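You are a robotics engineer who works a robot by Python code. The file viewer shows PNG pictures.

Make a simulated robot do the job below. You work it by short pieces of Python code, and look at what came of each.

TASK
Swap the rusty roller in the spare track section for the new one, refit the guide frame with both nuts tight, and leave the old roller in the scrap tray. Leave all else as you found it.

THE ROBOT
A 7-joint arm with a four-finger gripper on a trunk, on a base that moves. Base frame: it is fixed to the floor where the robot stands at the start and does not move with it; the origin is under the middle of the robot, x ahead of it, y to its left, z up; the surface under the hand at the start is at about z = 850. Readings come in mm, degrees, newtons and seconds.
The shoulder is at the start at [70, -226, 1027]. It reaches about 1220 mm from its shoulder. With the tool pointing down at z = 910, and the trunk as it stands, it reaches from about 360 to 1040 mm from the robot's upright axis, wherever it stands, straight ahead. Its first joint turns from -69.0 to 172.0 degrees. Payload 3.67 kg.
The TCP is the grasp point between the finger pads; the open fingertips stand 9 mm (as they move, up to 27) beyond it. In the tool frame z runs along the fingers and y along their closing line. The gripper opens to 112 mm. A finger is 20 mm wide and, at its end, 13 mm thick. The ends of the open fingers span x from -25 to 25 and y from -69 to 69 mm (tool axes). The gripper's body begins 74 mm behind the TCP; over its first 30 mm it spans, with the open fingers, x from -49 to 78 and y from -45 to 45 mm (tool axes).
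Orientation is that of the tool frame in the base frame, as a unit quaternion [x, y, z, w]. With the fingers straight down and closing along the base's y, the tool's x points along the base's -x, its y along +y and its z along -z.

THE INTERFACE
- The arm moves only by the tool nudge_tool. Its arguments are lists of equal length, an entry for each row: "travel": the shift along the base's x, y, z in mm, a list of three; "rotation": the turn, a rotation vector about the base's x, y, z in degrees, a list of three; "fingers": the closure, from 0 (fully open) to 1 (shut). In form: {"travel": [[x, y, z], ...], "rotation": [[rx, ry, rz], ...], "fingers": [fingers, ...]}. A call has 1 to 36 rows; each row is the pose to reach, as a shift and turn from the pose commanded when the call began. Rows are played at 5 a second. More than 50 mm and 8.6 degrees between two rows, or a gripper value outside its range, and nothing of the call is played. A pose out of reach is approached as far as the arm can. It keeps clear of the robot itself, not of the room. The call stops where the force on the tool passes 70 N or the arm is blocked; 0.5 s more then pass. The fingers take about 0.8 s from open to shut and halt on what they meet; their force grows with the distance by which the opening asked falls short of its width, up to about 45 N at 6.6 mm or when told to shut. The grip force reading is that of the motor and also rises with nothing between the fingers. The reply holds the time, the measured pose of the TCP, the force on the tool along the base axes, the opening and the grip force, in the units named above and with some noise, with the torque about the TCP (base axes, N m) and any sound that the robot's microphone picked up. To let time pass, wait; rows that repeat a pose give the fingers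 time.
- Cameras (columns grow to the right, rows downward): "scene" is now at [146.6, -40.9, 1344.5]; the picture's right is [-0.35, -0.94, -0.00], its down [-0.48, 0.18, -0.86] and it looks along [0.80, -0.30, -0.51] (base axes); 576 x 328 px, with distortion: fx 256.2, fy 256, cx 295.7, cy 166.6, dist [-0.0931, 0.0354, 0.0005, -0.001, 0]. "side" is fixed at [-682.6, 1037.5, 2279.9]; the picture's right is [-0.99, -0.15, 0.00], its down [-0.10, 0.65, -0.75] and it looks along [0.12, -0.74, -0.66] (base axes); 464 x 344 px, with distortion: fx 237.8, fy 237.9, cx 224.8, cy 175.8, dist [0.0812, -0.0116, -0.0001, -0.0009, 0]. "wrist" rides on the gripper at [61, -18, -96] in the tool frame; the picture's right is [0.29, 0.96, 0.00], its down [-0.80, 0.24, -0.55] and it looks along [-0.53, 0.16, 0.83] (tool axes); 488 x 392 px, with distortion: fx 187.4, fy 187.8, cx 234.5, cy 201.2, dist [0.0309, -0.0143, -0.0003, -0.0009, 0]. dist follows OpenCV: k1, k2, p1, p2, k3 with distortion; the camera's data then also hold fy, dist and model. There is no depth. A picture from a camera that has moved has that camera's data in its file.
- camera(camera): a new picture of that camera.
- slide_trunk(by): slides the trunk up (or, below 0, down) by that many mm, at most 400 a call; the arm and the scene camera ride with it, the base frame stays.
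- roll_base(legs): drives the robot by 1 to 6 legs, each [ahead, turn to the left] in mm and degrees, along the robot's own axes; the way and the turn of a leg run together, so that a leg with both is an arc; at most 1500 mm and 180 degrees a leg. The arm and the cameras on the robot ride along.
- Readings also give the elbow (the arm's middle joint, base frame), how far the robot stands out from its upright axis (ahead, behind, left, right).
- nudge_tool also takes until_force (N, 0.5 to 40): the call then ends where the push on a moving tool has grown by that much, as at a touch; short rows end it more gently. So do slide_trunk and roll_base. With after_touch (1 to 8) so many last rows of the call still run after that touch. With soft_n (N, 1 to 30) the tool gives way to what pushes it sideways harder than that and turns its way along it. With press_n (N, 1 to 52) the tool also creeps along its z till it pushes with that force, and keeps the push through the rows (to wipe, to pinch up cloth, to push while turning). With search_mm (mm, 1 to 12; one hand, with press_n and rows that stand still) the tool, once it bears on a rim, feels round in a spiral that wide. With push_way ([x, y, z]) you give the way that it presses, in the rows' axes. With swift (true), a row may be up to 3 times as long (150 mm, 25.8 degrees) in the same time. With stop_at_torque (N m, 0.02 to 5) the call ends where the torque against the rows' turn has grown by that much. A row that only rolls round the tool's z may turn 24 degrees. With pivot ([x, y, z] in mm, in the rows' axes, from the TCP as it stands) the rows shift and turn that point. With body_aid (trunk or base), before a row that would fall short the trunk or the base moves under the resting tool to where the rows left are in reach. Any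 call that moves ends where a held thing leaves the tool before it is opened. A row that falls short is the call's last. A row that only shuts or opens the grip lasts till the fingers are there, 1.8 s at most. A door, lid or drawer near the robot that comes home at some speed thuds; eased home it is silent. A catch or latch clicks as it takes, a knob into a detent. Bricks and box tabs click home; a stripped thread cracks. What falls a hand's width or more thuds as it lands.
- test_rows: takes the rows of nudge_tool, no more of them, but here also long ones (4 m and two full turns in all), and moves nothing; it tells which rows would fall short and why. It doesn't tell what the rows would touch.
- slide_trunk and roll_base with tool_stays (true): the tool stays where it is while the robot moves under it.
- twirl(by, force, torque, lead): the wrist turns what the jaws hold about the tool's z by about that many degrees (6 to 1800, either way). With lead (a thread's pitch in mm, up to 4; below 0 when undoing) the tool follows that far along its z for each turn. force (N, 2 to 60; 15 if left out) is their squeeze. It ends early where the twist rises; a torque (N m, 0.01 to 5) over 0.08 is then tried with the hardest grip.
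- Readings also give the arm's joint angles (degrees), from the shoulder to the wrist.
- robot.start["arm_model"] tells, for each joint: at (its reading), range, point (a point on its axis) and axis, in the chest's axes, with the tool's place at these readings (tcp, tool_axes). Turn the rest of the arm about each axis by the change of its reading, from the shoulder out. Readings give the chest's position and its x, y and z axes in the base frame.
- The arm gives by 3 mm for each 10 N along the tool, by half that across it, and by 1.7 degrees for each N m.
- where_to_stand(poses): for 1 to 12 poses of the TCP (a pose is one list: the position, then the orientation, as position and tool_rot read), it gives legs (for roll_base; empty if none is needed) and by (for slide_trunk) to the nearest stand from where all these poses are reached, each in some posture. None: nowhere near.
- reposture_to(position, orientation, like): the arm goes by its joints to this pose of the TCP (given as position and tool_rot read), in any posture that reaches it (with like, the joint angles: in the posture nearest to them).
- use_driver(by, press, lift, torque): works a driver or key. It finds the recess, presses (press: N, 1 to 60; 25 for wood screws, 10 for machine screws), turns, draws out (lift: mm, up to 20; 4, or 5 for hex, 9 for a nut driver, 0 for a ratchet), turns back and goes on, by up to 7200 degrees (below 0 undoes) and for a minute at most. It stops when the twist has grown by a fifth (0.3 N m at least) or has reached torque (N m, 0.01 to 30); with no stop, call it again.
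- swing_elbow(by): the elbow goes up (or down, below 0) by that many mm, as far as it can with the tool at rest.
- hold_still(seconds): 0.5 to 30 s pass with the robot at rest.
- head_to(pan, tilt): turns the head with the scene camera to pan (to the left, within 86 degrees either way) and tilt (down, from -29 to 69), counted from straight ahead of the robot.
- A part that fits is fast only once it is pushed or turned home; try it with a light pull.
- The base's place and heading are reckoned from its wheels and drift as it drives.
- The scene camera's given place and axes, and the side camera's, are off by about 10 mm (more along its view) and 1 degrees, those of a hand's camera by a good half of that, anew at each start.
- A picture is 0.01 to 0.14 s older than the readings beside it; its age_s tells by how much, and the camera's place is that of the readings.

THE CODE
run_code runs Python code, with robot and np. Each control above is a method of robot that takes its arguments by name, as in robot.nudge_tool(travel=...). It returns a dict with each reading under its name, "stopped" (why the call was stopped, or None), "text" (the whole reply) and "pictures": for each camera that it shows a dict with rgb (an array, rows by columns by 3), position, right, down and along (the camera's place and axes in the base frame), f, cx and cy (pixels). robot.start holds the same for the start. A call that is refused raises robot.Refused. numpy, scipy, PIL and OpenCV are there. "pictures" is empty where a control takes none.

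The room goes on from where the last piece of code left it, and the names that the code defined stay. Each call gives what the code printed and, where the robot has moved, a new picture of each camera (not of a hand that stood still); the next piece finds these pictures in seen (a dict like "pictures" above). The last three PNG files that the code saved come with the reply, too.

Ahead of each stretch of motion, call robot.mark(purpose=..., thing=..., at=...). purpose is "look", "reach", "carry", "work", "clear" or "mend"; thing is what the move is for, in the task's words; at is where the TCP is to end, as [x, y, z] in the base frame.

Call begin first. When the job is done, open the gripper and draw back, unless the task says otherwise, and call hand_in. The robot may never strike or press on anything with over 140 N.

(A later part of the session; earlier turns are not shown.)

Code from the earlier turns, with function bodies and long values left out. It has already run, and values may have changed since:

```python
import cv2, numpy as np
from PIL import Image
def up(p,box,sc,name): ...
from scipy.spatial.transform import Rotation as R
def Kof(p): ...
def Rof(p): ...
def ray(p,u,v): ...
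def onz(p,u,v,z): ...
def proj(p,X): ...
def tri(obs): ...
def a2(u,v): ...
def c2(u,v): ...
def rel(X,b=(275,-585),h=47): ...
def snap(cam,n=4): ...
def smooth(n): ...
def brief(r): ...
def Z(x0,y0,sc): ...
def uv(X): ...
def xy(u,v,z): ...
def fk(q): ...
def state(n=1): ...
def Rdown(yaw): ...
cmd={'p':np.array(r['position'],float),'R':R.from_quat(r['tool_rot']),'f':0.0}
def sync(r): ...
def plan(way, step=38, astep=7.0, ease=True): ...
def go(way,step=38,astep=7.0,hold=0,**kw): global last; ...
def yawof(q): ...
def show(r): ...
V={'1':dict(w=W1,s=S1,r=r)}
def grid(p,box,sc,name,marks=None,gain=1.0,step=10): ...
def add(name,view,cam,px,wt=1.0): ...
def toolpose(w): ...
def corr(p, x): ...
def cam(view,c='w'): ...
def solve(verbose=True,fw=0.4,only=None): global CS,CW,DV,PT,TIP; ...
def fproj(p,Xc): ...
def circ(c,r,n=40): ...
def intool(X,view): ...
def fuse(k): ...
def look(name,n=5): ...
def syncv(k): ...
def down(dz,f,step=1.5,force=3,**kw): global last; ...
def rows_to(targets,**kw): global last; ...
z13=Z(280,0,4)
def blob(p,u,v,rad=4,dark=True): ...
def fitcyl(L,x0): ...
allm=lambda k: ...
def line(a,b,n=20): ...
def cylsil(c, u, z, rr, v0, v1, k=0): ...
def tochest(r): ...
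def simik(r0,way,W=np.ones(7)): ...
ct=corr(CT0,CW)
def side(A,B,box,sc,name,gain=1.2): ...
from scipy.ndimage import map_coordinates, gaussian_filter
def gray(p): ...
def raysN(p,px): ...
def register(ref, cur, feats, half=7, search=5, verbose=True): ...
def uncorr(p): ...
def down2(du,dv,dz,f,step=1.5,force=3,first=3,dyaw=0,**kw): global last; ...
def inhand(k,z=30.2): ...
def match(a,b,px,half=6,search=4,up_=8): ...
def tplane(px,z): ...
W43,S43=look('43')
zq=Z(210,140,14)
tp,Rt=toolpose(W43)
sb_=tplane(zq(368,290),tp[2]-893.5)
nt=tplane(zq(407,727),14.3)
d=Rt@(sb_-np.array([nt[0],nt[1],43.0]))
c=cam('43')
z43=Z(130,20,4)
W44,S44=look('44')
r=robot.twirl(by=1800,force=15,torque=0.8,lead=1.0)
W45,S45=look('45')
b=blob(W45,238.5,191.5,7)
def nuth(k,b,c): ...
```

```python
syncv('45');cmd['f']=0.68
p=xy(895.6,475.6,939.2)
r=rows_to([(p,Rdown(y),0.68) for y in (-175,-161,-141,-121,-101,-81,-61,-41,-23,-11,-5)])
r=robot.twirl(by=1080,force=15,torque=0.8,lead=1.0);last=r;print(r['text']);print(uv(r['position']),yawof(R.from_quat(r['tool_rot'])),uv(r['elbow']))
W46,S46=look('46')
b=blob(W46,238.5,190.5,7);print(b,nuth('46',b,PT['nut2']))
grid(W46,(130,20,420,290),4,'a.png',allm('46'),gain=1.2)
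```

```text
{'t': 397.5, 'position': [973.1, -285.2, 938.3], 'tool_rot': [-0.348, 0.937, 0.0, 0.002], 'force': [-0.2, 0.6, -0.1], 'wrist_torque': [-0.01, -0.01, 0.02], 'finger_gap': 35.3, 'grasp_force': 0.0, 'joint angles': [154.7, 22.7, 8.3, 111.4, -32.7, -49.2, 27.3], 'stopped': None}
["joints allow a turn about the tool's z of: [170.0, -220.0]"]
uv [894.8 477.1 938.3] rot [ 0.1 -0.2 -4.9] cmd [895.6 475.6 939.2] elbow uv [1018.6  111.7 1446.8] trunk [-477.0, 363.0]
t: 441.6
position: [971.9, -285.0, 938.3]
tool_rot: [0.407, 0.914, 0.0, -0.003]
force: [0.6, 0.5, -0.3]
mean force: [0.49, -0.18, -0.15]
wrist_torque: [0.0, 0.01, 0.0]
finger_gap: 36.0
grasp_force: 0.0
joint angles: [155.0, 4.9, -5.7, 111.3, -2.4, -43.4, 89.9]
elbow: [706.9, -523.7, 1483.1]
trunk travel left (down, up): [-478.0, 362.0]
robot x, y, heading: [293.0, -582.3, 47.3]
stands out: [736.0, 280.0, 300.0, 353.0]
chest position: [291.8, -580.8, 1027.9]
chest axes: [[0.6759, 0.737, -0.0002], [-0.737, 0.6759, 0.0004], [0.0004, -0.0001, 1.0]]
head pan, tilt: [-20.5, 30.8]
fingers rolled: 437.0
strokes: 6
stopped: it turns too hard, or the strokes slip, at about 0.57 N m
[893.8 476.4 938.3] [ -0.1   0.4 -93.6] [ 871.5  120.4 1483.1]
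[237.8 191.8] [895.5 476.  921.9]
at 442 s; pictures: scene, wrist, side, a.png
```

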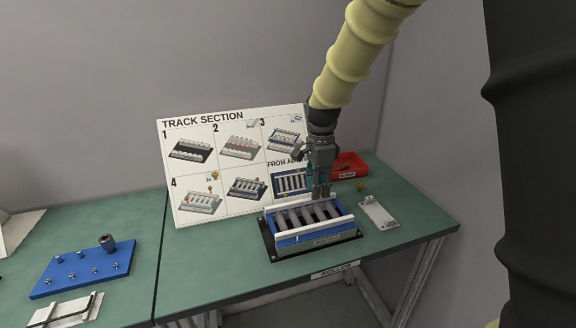

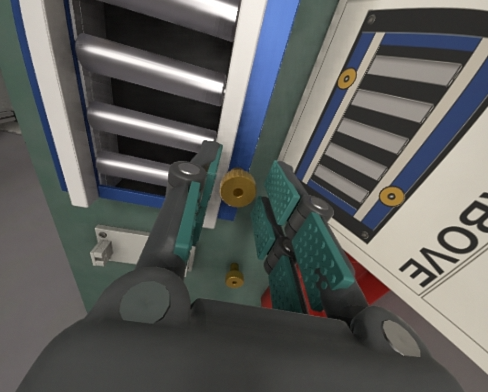

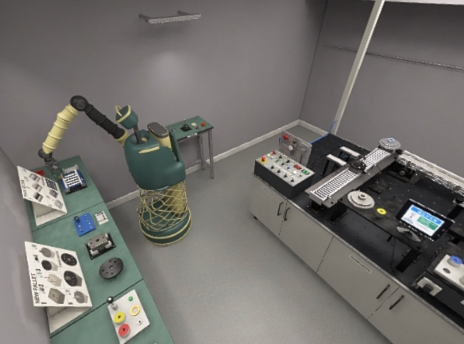

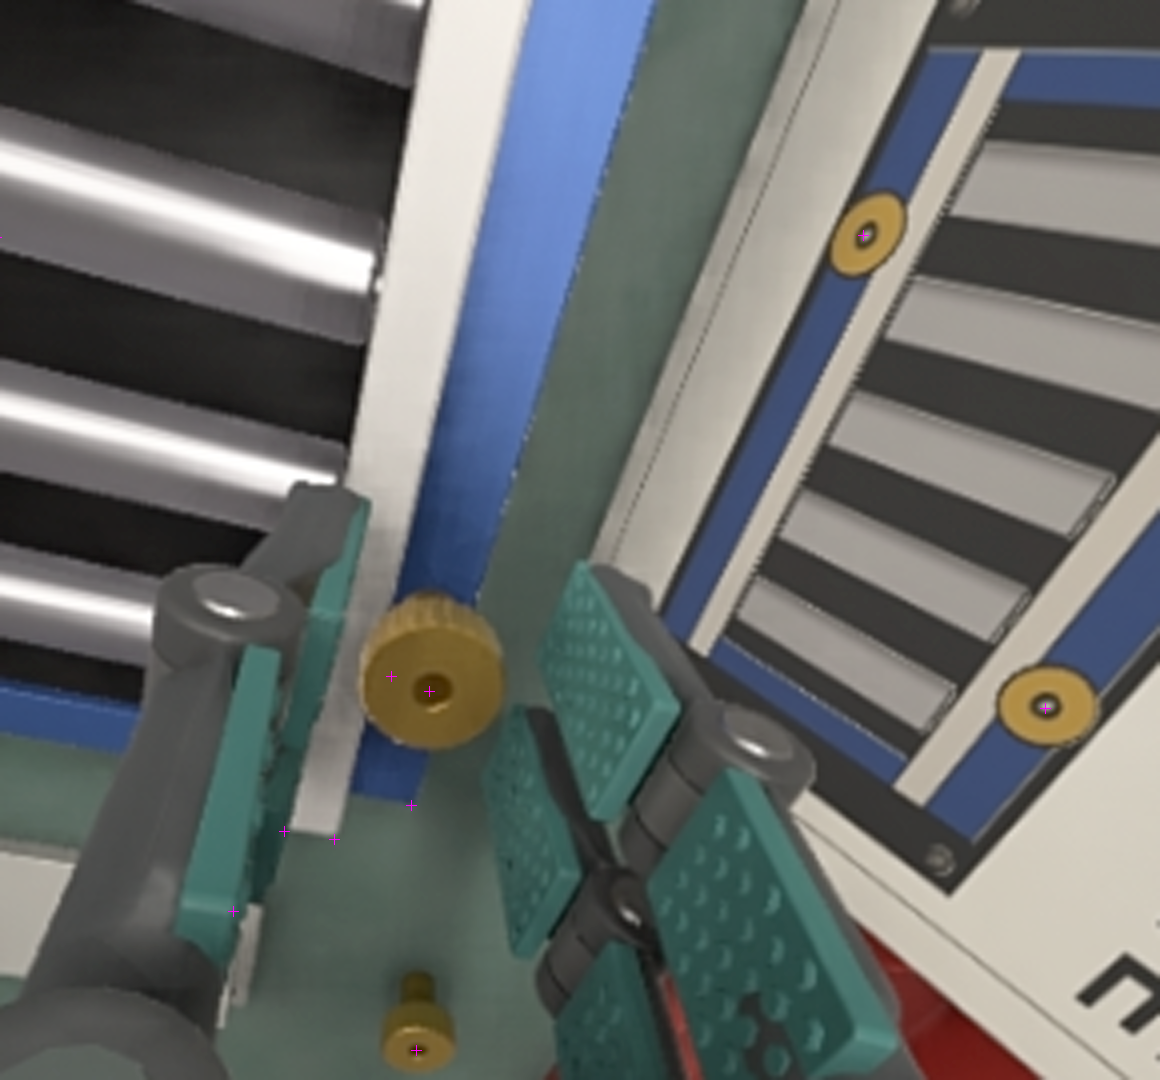

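```python
syncv('46');cmd['f']=0.68;p0=uv(cmd['p']);print(p0,yawof(cmd['R']))
na=uv(PT['nutA'])
way=[(xy(p0[0],p0[1],962),Rdown(-91),0.67),(xy(925,480,975),Rdown(-72),0.66),(xy(1045,508,960),Rdown(-8),0.66),(xy(na[0],na[1],925),Rdown(9),0.66),(xy(na[0],na[1],893.5),Rdown(10),0.66)]
for o in simik(last,[w[:2] for w in way]+[(xy(788,344,970),Rdown(60))]): print(o)
robot.mark(purpose='reach',thing='front nut',at=list(map(float,xy(na[0],na[1],893.5))))
r=go(way,step=22,astep=6.8,hold=1)
W47,S47=look('47');tp,Rt=toolpose(W47);print(uv(tp),yawof(R.from_matrix(Rt)))
b=blob(W47,238.5,191.5,7);nt=tplane(b,tp[2]-878.8);print(b,nt,uv(Rt@(nt-[0.3,-0.2,14.5])))
grid(W47,(130,60,380,290),4,'a.png',gain=1.2)
```

```text
[894.9 476.3 937.9] [ -0.2   0.4 -93.6]
(array([ 875.1,  105.2, 1489.4]), array([156.8,   5. ,  -5.4, 110.3,  -3.4, -46.2,  88.3]))
(array([ 928.8,   95.7, 1486.3]), array([157.8,  11.1,  -4. , 108.7, -11.6, -48.7,  73.7]))
(array([1103. ,   90.5, 1413.8]), array([155.6,  32.2,   2. , 101. , -36.4, -57.6,  18.9]))
(array([1135.4,   99.8, 1383.1]), array([152.8,  36.8,   4.2, 100.6, -42.2, -57.3,   4.4]))
(array([1137.9,  112.7, 1372.1]), array([150.5,  37.2,   4.1, 101.3, -43.4, -54.5,   4.3]))
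(array([1082. ,   58.6, 1444. ]), array([160.3,  31. ,  25.5, 127.8, -45.2, -55.2, -10.5]))
{'t': 446.1, 'position': [1117.8, -376.7, 892.5], 'tool_rot': [-0.466, 0.885, 0.001, -0.001], 'force': [-0.1, -0.5, 0.0], 'wrist_torque': [0.02, -0.02, 0.04], 'finger_gap': 37.8, 'grasp_force': 0.0, 'joint angles': [150.5, 37.3, 4.1, 101.7, -43.6, -54.3, 4.6], 'stopped': None}
["joints allow a turn about the tool's z of: [250.0, -190.0]"]
uv [1062.2  512.9  892.5] rot [0.1 0.2 9.9] cmd [1062.4  512.5  893.5] elbow uv [1138.8  111.8 1373.9] trunk [-478.0, 362.0]
[1061.9  511.9  892.6] [0.  0.1 9.9]
[235.6 193.7] [-1.3 -1.6 13.8] [1.1 1.8 0.7]
at 446 s; pictures: scene, wrist, side, a.png
```

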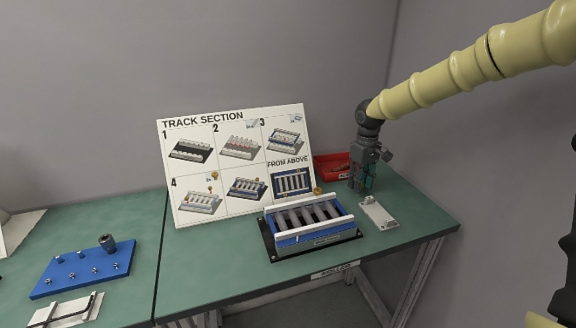

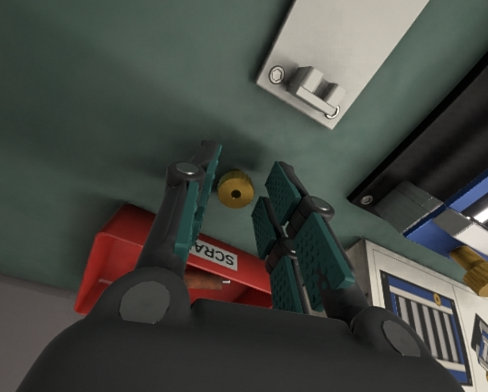

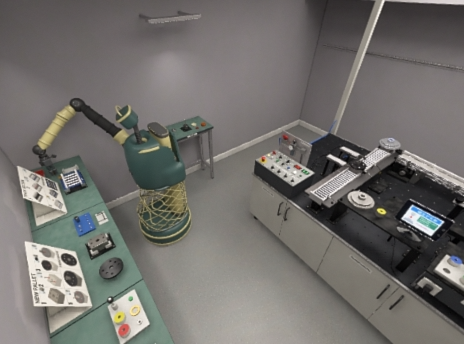

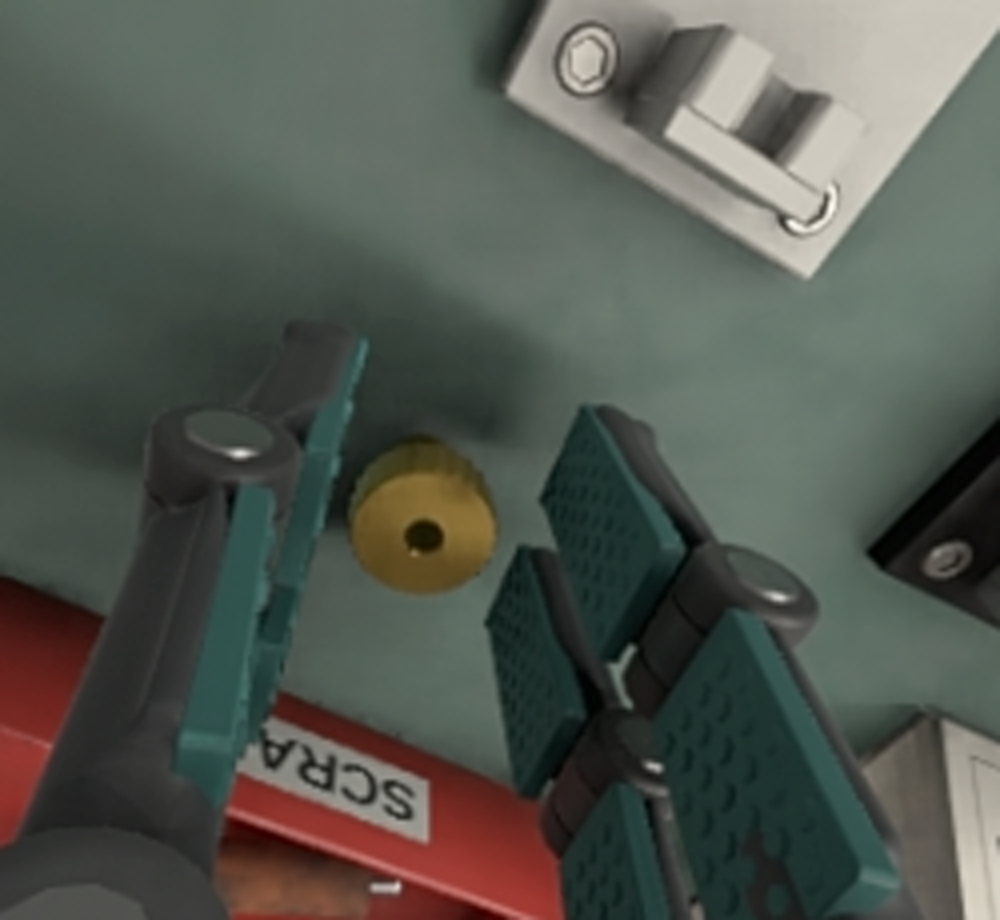

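```python
p=cmd['p']+xy(1.0,1.6,1.4);q=cmd['R']
r=rows_to([(p,q,0.68),(p,q,0.72),(p,q,0.76),(p,q,0.8),(p,q,1),(p,q,1)])
W48,S48=look('48');print(blob(W48,238.5,191.5,7),uv(toolpose(W48)[0]))
robot.mark(purpose='carry',thing='front nut',at=list(map(float,xy(787.8,343.8,942))))
p0=uv(p)
r=go([(xy(p0[0],p0[1],935),q,1),(xy(1030,485,978),Rdown(15),1),(xy(810,355,985),Rdown(46),1),(xy(788,344,976),Rdown(50),1),(xy(788,344,968),Rdown(50),1)],step=24,hold=2)
W49,S49=look('49');print(uv(toolpose(W49)[0]),yawof(R.from_matrix(toolpose(W49)[1])),blob(W49,238.5,191.5,7))
grid(W49,(100,20,390,290),4,'a.png',allm('49'),gain=1.2)
st1=xy(787.8,343.8,905)
grid(W49,(210,140,270,215),14,'b.png',[proj(cam('49'),circ(st1,3)),proj(cam('49'),circ(st1-[0,0,11.5],3))],gain=1.2)
grid(W49,(210,140,270,215),14,'c.png',gain=1.2)
```

```text
{'t': 447.7, 'position': [1119.2, -376.9, 895.2], 'tool_rot': [-0.464, 0.886, 0.001, -0.001], 'force': [2.1, -0.3, 2.0], 'wrist_torque': [0.02, -0.08, 0.01], 'finger_gap': 23.0, 'grasp_force': 41.8, 'joint angles': [150.5, 37.3, 4.1, 101.3, -43.4, -54.6, 4.4], 'stopped': None}
['mean force: [0.35, 0.01, 1.02]', "joints allow a turn about the tool's z of: [250.0, -190.0]"]
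uv [1063.3  513.8  895.2] rot [0.1 0.2 9.7] cmd [1063.4  514.1  894.9] elbow uv [1138.8  111.8 1373.9] trunk [-478.0, 362.0]
[237.9 191.3] [1062.8  513.   895.2]
{'t': 451.8, 'position': [802.7, -306.6, 968.7], 'tool_rot': [0.738, -0.674, -0.001, 0.001], 'force': [0.0, 1.0, -0.3], 'wrist_torque': [-0.01, 0.0, 0.0], 'finger_gap': 23.0, 'grasp_force': 41.7, 'joint angles': [161.3, 28.9, 23.5, 128.1, -43.0, -53.1, -2.1], 'stopped': None}
['mean force: [0.19, -0.54, -0.6]', "joints allow a turn about the tool's z of: [170.0, -190.0]"]
uv [788.  342.6 968.7] rot [ 0.1  0.2 49.6] cmd [788. 344. 968.] elbow uv [1071.3   53.7 1457.4] trunk [-478.0, 362.0]
[787.9 342.4 968.1] [ 0.1  0.1 49.6] [238.1 191.1]
at 452 s; pictures: scene, wrist, side, a.png, b.png, c.png
```

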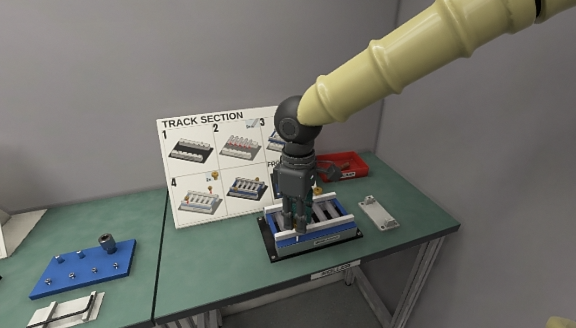

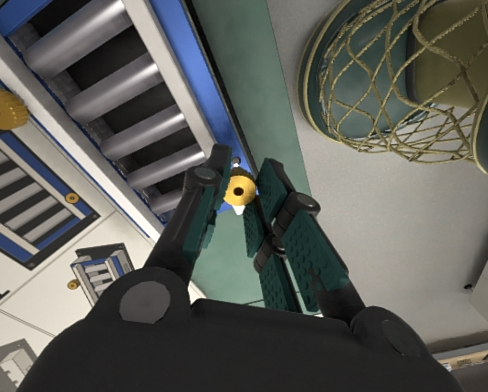

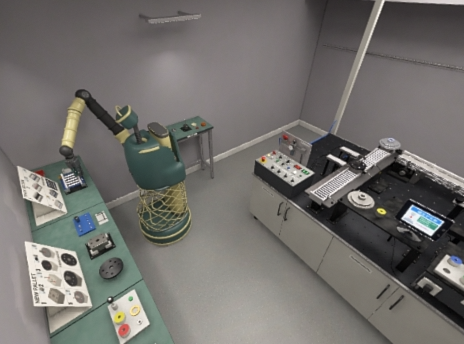

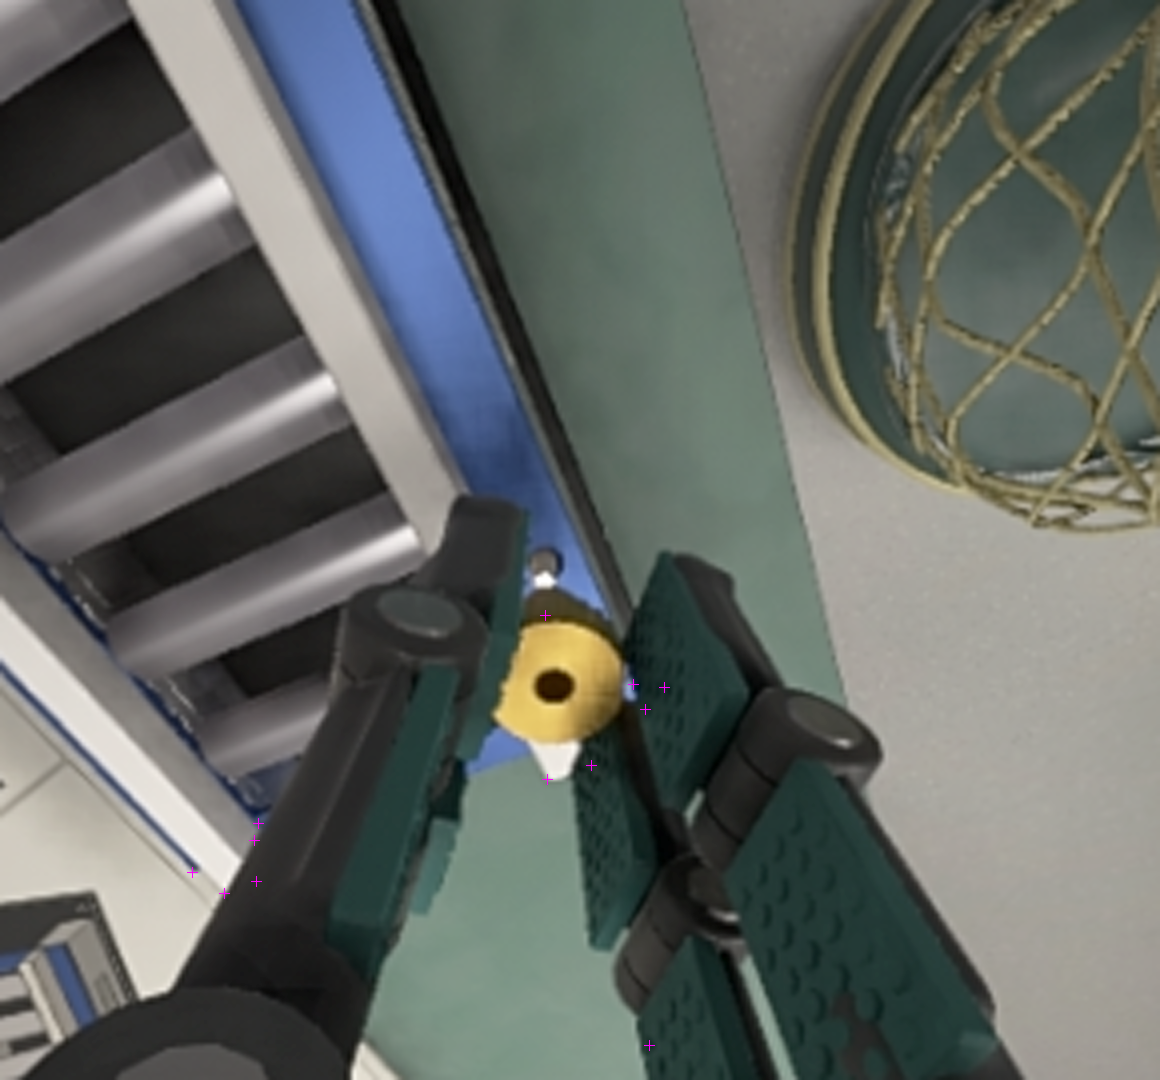

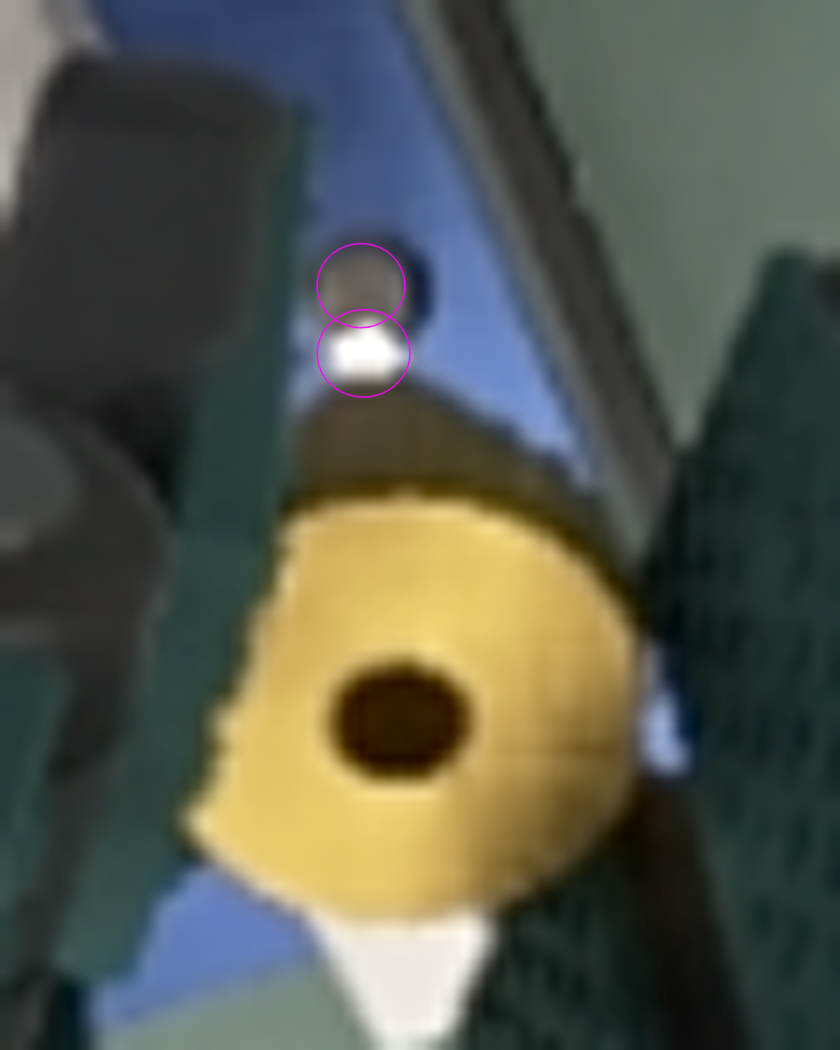

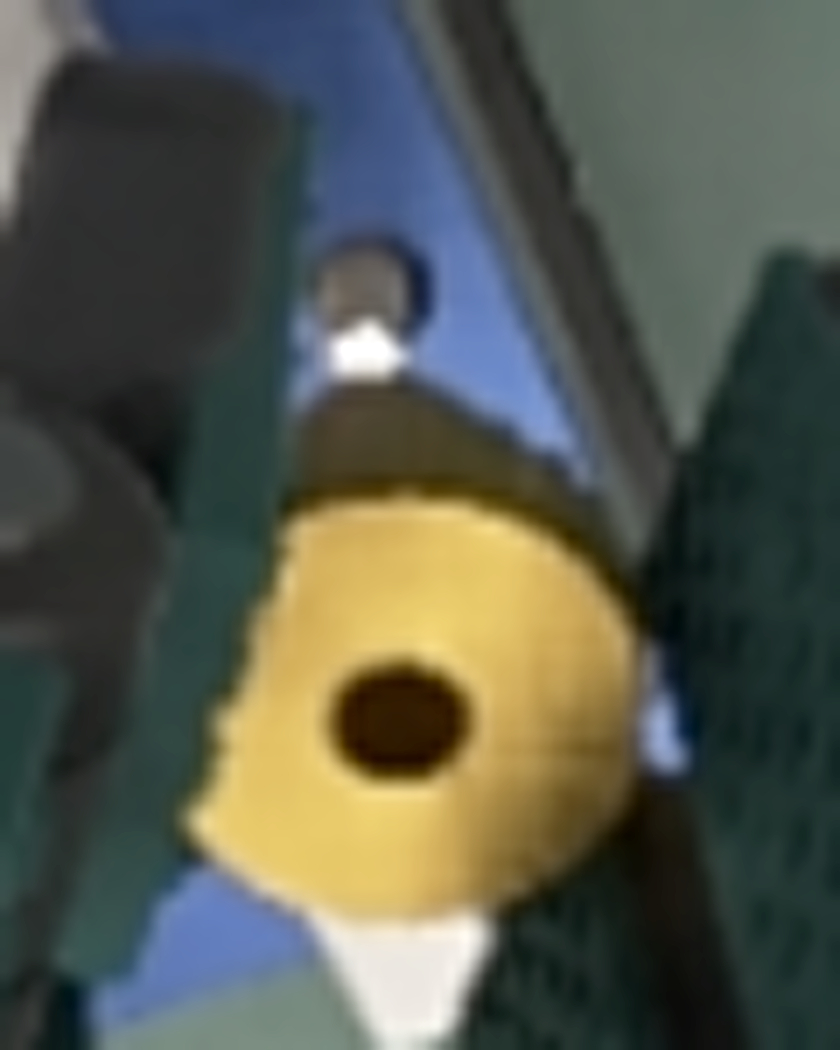

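```python
tp,Rt=toolpose(W49);s_=tplane(zq(365,354),tp[2]-905);nt=tplane(zq(401,721),15.8);print(s_,nt,uv(Rt@(s_-np.array([nt[0],nt[1],44.5]))))
r=down2(-0.1,1.0,30,1.0,step=1.6,force=4,first=3)
W50,S50=look('50');print(uv(toolpose(W50)[0]),yawof(R.from_matrix(toolpose(W50)[1])),blob(W50,238.5,191.5,7))
```

```text
[-1.  -1.  63.1] [ 0.1 -0.2 15.8] [ -0.3   1.3 -18.6]
{'t': 455.8, 'position': [802.8, -305.9, 941.8], 'tool_rot': [0.738, -0.674, -0.002, 0.001], 'force': [-2.2, 0.8, 0.6], 'wrist_torque': [0.03, 0.07, 0.0], 'finger_gap': 23.0, 'grasp_force': 41.8, 'joint angles': [159.3, 27.9, 22.4, 129.0, -44.5, -49.8, -1.3], 'stopped': "stopped in row 17: the force on the tool changed by as much as was asked; the commanded pose now lies on the row's line, as far along as the tool got"}
["joints allow a turn about the tool's z of: [190.0, -190.0]", "stopped in row 17: the force on the tool changed by as much as was asked; the commanded pose now lies on the row's line, as far along as the tool got"]
uv [787.6 343.1 941.8] rot [ 0.2  0.2 49.6] cmd [787.9 345.  941.8] elbow uv [1058.5   70.7 1451.8] trunk [-477.0, 363.0]
[787.4 342.5 942.5] [ 0.2  0.2 49.7] [238.1 191.2]
at 456 s; pictures: scene, wrist, side
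```

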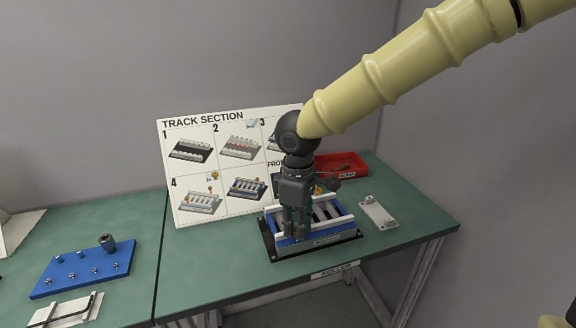

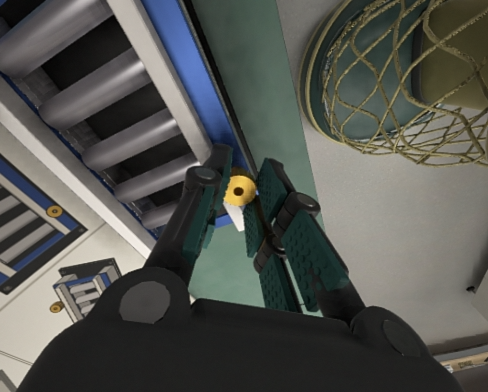

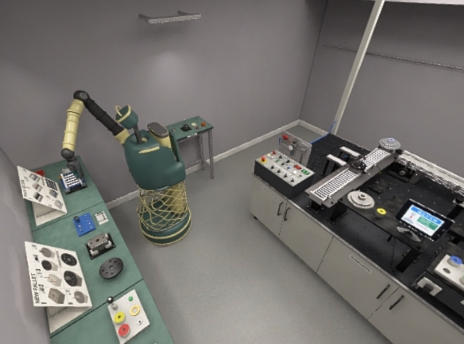

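```python
robot.mark(purpose='work',thing='front nut',at=list(map(float,xy(787.8,343.8,938))))
r=robot.twirl(by=1800,force=15,torque=0.8,lead=1.0);last=r;print(r['text']);print(uv(r['position']),yawof(R.from_quat(r['tool_rot'])),uv(r['elbow']))
W51,S51=look('51')
b=blob(W51,238.5,191.5,7);print(b,nuth('51',b,PT['nut1']),uv(toolpose(W51)[0]))
grid(W51,(130,20,420,290),4,'a.png',allm('51'),gain=1.2)
```

```text
t: 519.1
position: [802.6, -306.2, 940.1]
tool_rot: [0.614, 0.79, 0.008, 0.0]
force: [-0.2, -0.6, 0.1]
mean force: [-0.18, 0.2, -0.2]
wrist_torque: [-0.03, 0.0, 0.03]
finger_gap: 34.6
grasp_force: 0.1
joint angles: [166.2, -14.4, -4.1, 129.6, 24.6, -38.9, 103.2]
elbow: [514.7, -479.2, 1508.4]
trunk travel left (down, up): [-477.0, 363.0]
robot x, y, heading: [293.1, -582.3, 47.3]
stands out: [611.0, 280.0, 300.0, 304.0]
chest position: [293.1, -580.8, 1028.6]
chest axes: [[0.6759, 0.737, -0.0001], [-0.737, 0.6759, 0.0006], [0.0005, -0.0003, 1.0]]
head pan, tilt: [-20.5, 30.8]
fingers rolled: 1070.0
strokes: 7
[787.7 342.8 940.1] [   1.     0.4 -121.3] [ 703.    17.7 1508.4]
[237.9 189.8] [787.7 343.1 922.8] [787.9 343.1 940.4]
at 519 s; pictures: scene, wrist, side, a.png
```

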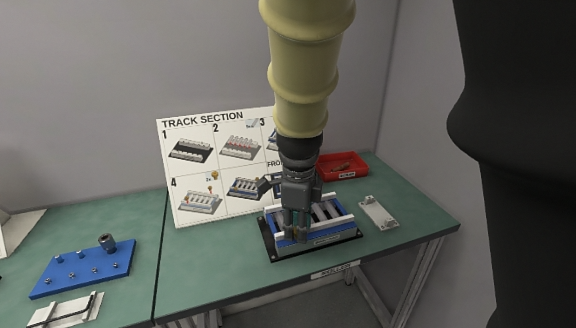

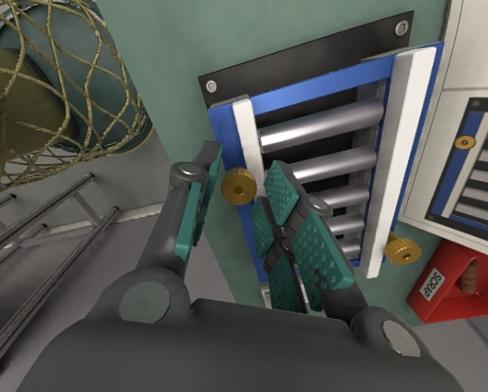

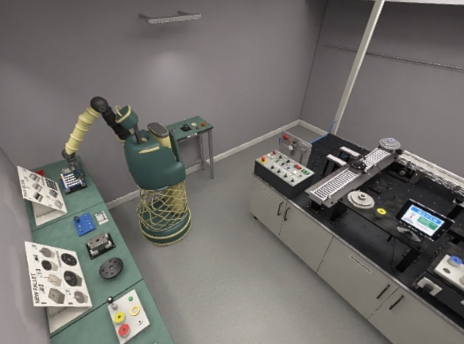

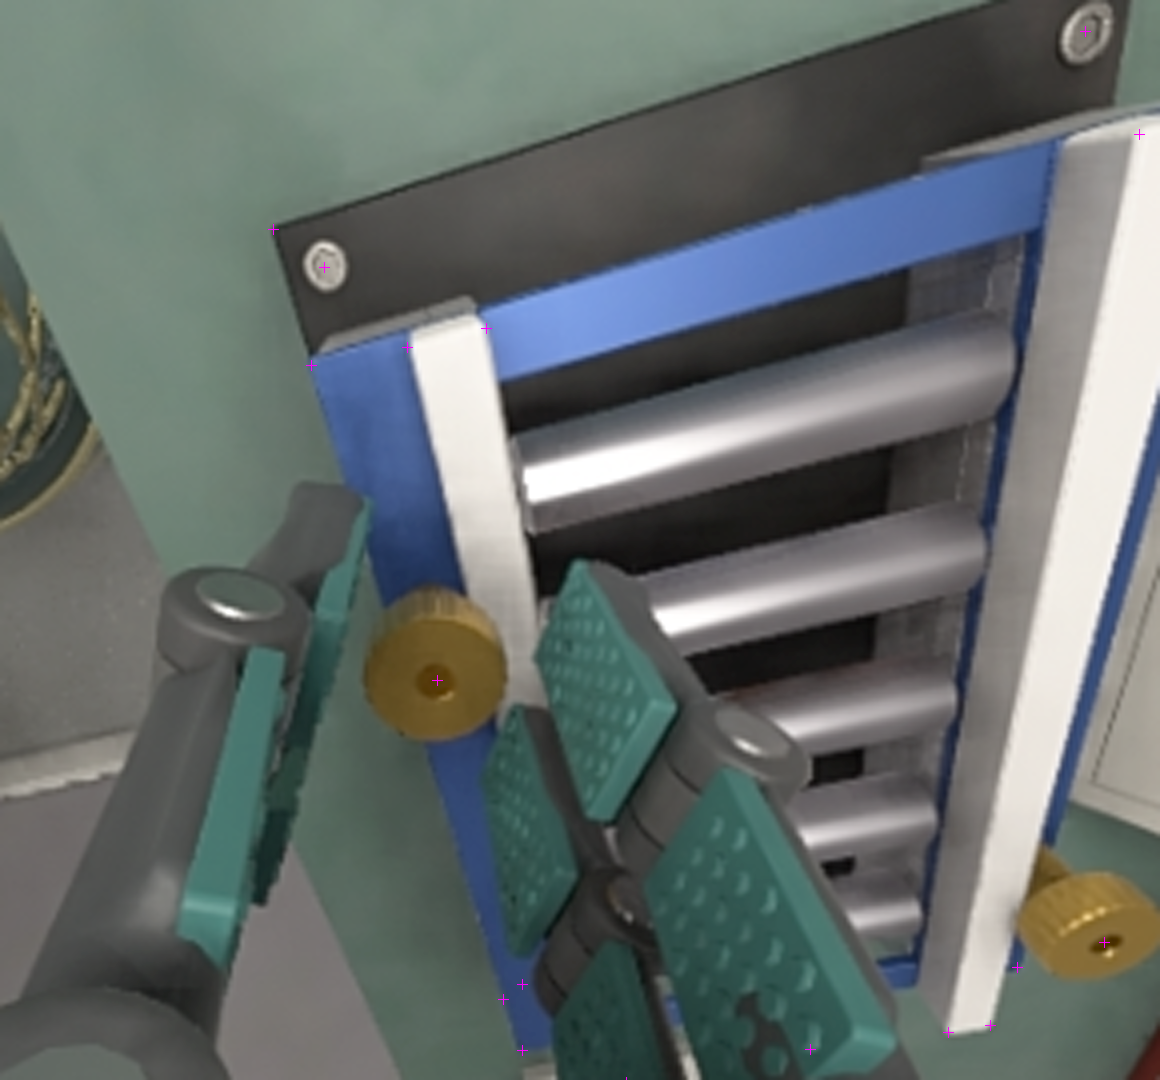

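```python
syncv('51');cmd['f']=0.685
p=xy(787.8,343.3,939.6)
r=rows_to([(p,Rdown(y),0.685) for y in (-115,-101,-81,-61,-41,-21,-1,17,29,35)])
r=robot.twirl(by=1080,force=15,torque=0.8,lead=1.0);last=r;print(r['text']);print(uv(r['position']),yawof(R.from_quat(r['tool_rot'])),uv(r['elbow']))
W52,S52=look('52')
b=blob(W52,238.5,190.5,7);print(b,nuth('52',b,PT['nut1']))
grid(W52,(130,20,420,290),4,'a.png',allm('52'),gain=1.2)
```

```text
{'t': 521.5, 'position': [802.9, -304.7, 939.5], 'tool_rot': [-0.647, 0.762, -0.002, 0.003], 'force': [0.1, 0.8, 0.0], 'wrist_torque': [-0.01, -0.05, -0.02], 'finger_gap': 34.6, 'grasp_force': 0.1, 'joint angles': [161.1, 22.8, 18.6, 129.3, -39.5, -45.6, 8.5], 'stopped': None}
["joints allow a turn about the tool's z of: [160.0, -200.0]"]
uv [786.8 344.1 939.5] rot [-0.1 -0.4 35.1] cmd [787.8 343.3 939.6] elbow uv [1017.2   62.  1474.4] trunk [-477.0, 363.0]
t: 563.8
position: [803.5, -306.1, 937.0]
tool_rot: [-0.255, 0.967, 0.003, -0.005]
force: [-0.1, 0.3, 0.8]
mean force: [-0.24, 0.03, 0.82]
wrist_torque: [-0.03, -0.04, 0.05]
finger_gap: 35.4
grasp_force: 0.3
joint angles: [162.9, 16.2, 13.6, 129.1, -29.1, -41.3, 49.5]
elbow: [726.5, -636.2, 1502.2]
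trunk travel left (down, up): [-477.0, 363.0]
robot x, y, heading: [293.1, -582.3, 47.3]
stands out: [619.0, 280.0, 300.0, 438.0]
chest position: [292.9, -580.7, 1029.1]
chest axes: [[0.6759, 0.737, -0.0001], [-0.737, 0.6759, 0.0003], [0.0003, -0.0002, 1.0]]
head pan, tilt: [-20.5, 30.8]
fingers rolled: 392.0
strokes: 6
stopped: it turns too hard, or the strokes slip, at about 0.45 N m
[788.2 343.5 937. ] [  0.1   0.7 -16.1] [ 964.2   53.8 1502.2]
[239.1 191. ] [787.2 343.8 920.5]
at 564 s; pictures: scene, wrist, side, a.png
```

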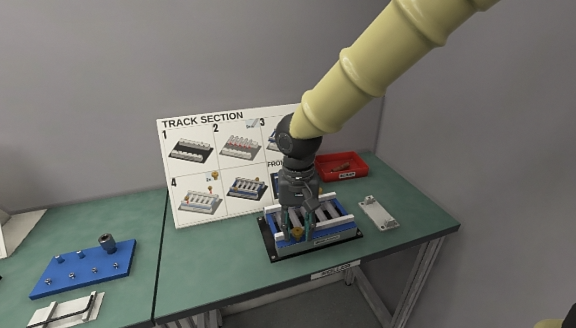

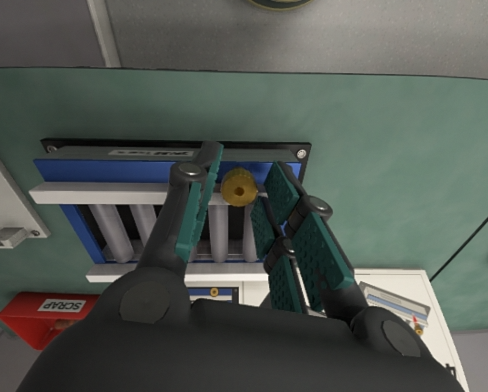

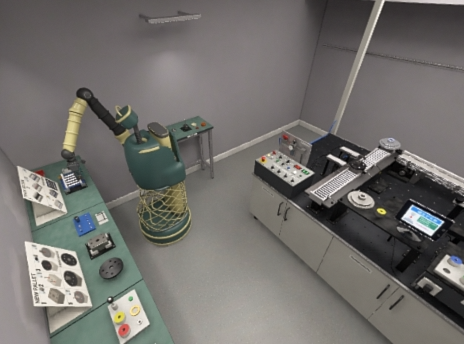

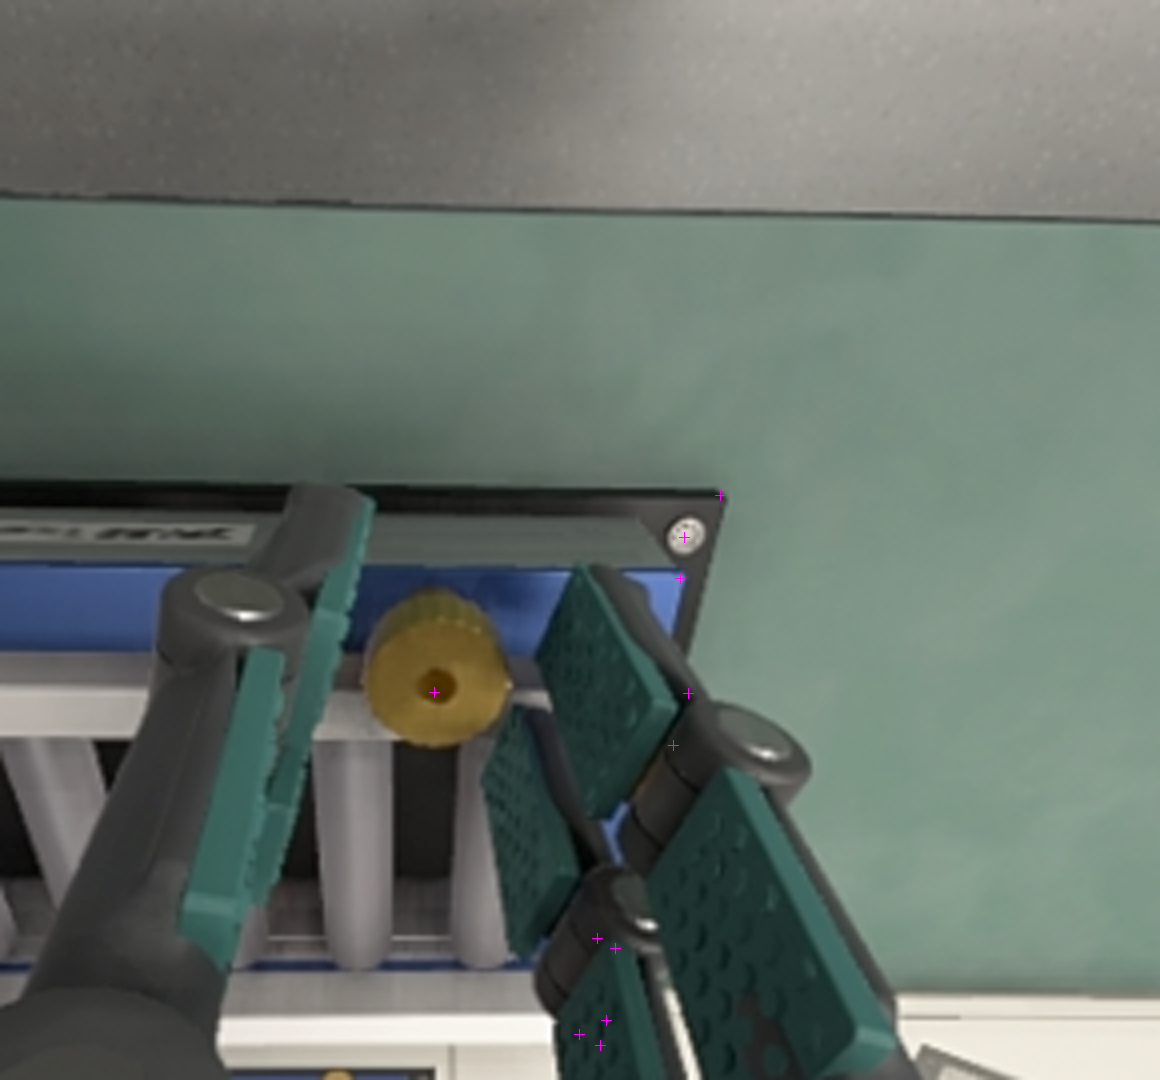

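```python
syncv('52');cmd['f']=0.68;y0=yawof(cmd['R'])[2];print(uv(cmd['p']),y0)
p=cmd['p']+xy(-0.3,0,1.3)
r=rows_to([(p,Rdown(y0),0.72),(p,Rdown(y0),1),(p,Rdown(y0),1)])
W53,S53=look('53')
r=rows_to([(p,Rdown(y0-a),1) for a in np.arange(2,25,2)]+[(p,Rdown(y0-24),1)]*2,stop_at_torque=0.7)
W54,S54=look('54')
side(W53,W54,(205,155,275,225),10,'a.png',gain=1.4)
```

```text
[787.9 343.6 937.1] -16.02163035064785
{'t': 564.7, 'position': [803.3, -304.3, 938.5], 'tool_rot': [-0.256, 0.967, 0.0, 0.001], 'force': [2.1, -0.5, 0.2], 'wrist_torque': [0.0, 0.02, -0.01], 'finger_gap': 23.6, 'grasp_force': 44.9, 'joint angles': [163.1, 15.6, 13.6, 129.1, -29.2, -41.1, 49.7], 'stopped': None}
['mean force: [0.96, -0.38, 0.09]', "joints allow a turn about the tool's z of: [130.0, -260.0]"]
uv [786.8 344.6 938.5] rot [  0.   -0.1 -15.9] cmd [787.6 343.6 938.4] elbow uv [ 960.6   48.8 1499.6] trunk [-477.0, 363.0]
{'t': 568.0, 'position': [802.9, -304.6, 938.5], 'tool_rot': [-0.054, 0.999, -0.002, 0.0], 'force': [0.2, -3.8, -0.1], 'wrist_torque': [0.01, 0.01, 0.29], 'finger_gap': 23.6, 'grasp_force': 44.9, 'joint angles': [164.2, 10.2, 10.2, 129.0, -20.2, -38.9, 64.5], 'stopped': None}
['mean force: [1.15, -3.4, 0.54]', "joints allow a turn about the tool's z of: [110.0, -280.0]"]
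uv [786.8 344.1 938.5] rot [ -0.2  -0.1 -39.4] cmd [787.6 343.6 938.4] elbow uv [ 913.8   46.  1511.9] trunk [-477.0, 363.0]
at 568 s; pictures: scene, wrist, side, a.png
```

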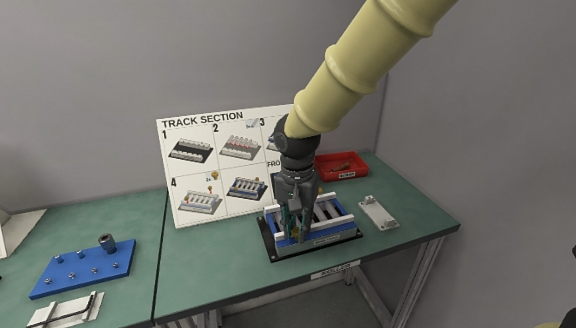

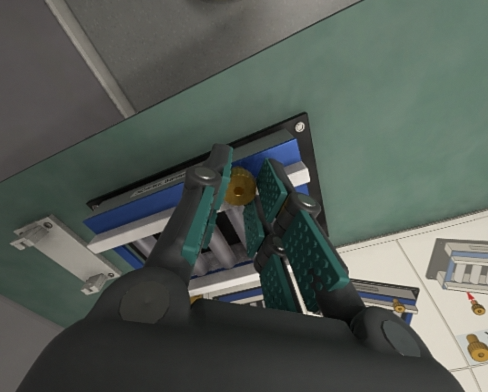

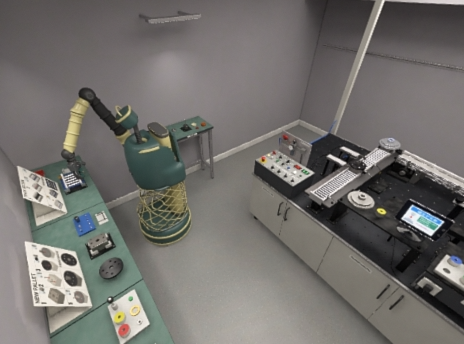

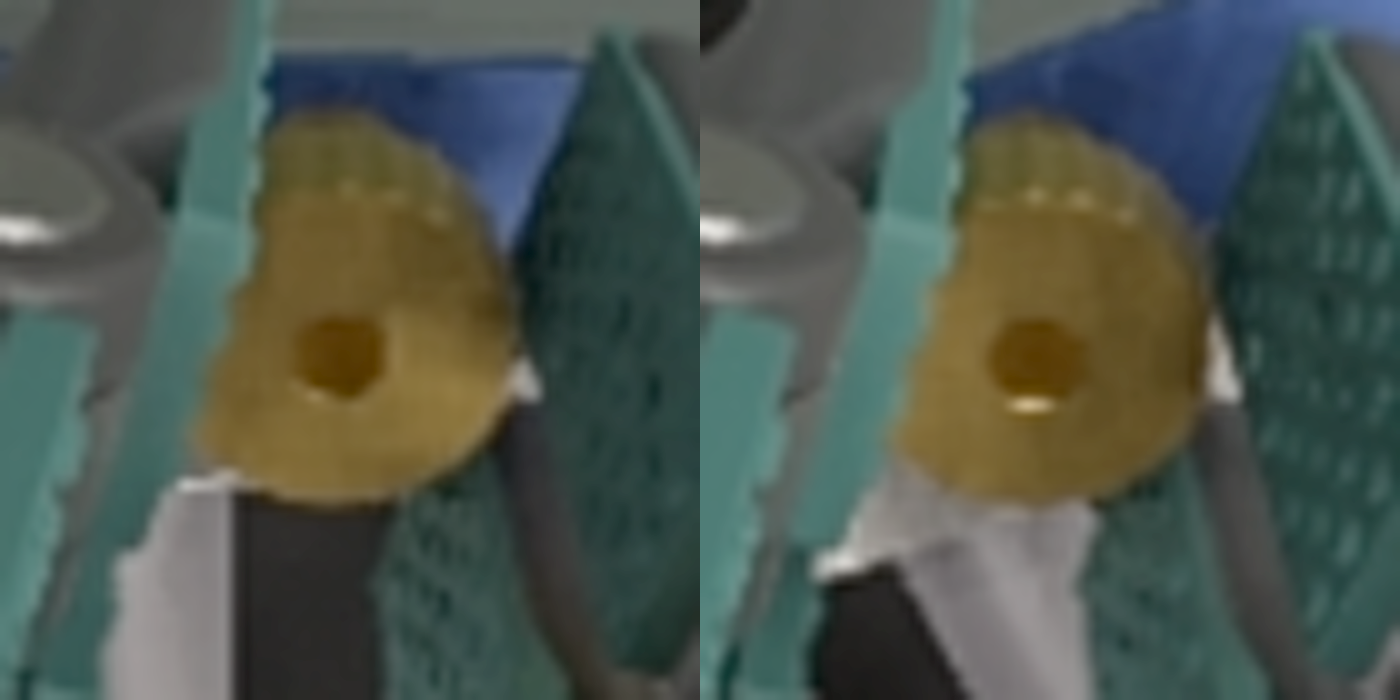

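```python
ims=[W54];yy=y0-24
for k in range(3):
    r=rows_to([(p,Rdown(yy-a),1) for a in (1.7,3.4,5)]+[(p,Rdown(yy-5),1)],stop_at_torque=0.5);yy-=5
    w,_=look('55%d'%k);ims.append(w)
    if r['stopped']: break
im=np.hstack([cv2.resize(np.ascontiguousarray(w['rgb'][160:212,218:262]),None,fx=8,fy=8,interpolation=cv2.INTER_CUBIC) for w in ims])
Image.fromarray((255*(im/255.)**(1/1.4)).astype(np.uint8)).save('a.png')
def ribs(w):
    c=blob(w,238.7,191,7);P0=tplane(c,16.2);a=np.radians(np.arange(-40,61,1.0));g=gray(w);out=[]
    for dz in (2,3.5,5,6.5,8):
        X=P0+np.c_[12.6*np.cos(a),12.6*np.sin(a),0*a+dz];px=proj(ct,X);out.append(map_coordinates(g,[px[:,1],px[:,0]],order=3))
    s_=np.mean(out,0);s_=s_-gaussian_filter(s_,8)
    z=(s_*np.hanning(len(a))*np.exp(-1j*24*a)).sum();return round(np.degrees(np.angle(z))/24,1),round(abs(z),1)
for k in ['53','54']+['55%d'%i for i in range(len(ims)-1)]: print(k,ribs(V[k]['w']),round(yawof(R.from_matrix(toolpose(V[k]['w'])[1]))[2],1))
```

```text
{'t': 569.3, 'position': [802.9, -304.6, 938.5], 'tool_rot': [-0.011, 1.0, -0.001, -0.002], 'force': [-1.6, 0.2, -0.6], 'wrist_torque': [-0.01, 0.0, 0.22], 'finger_gap': 23.6, 'grasp_force': 44.6, 'joint angles': [164.5, 9.0, 9.4, 129.0, -18.1, -38.5, 67.5], 'stopped': None}
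["joints allow a turn about the tool's z of: [100.0, -290.0]"]
uv [786.8 344.1 938.5] rot [ -0.2   0.2 -44.3] cmd [787.6 343.6 938.4] elbow uv [ 903.8   39.8 1516.7] trunk [-477.0, 363.0]
{'t': 571.0, 'position': [802.9, -304.7, 938.5], 'tool_rot': [0.035, 0.999, -0.002, -0.001], 'force': [-2.3, -0.2, 0.2], 'wrist_torque': [0.02, 0.02, 0.21], 'finger_gap': 23.6, 'grasp_force': 44.6, 'joint angles': [164.7, 7.7, 8.7, 129.1, -15.9, -37.9, 70.5], 'stopped': None}
["joints allow a turn about the tool's z of: [100.0, -290.0]"]
uv [786.8 344.1 938.5] rot [ -0.3   0.  -49.6] cmd [787.6 343.6 938.4] elbow uv [ 897.2   40.2 1518.1] trunk [-477.0, 363.0]
{'t': 572.3, 'position': [802.9, -304.7, 938.5], 'tool_rot': [0.073, 0.997, 0.0, -0.002], 'force': [-2.0, 0.3, -0.1], 'wrist_torque': [0.0, 0.0, 0.58], 'finger_gap': 23.6, 'grasp_force': 44.9, 'joint angles': [164.9, 6.8, 8.0, 129.1, -13.9, -37.6, 73.0], 'stopped': None}
["joints allow a turn about the tool's z of: [90.0, -300.0]"]
uv [786.8 344.1 938.5] rot [ -0.1   0.2 -54. ] cmd [787.6 343.6 938.4] elbow uv [ 885.2   40.7 1519.4] trunk [-477.0, 363.0]
53 (np.float64(-0.8), np.float64(67.7)) -16.0
54 (np.float64(2.0), np.float64(52.1)) -39.3
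550 (np.float64(3.1), np.float64(38.8)) -44.4
551 (np.float64(4.5), np.float64(33.2)) -49.5
552 (np.float64(3.7), np.float64(33.2)) -54.0
at 572 s; pictures: scene, wrist, side, a.png
```

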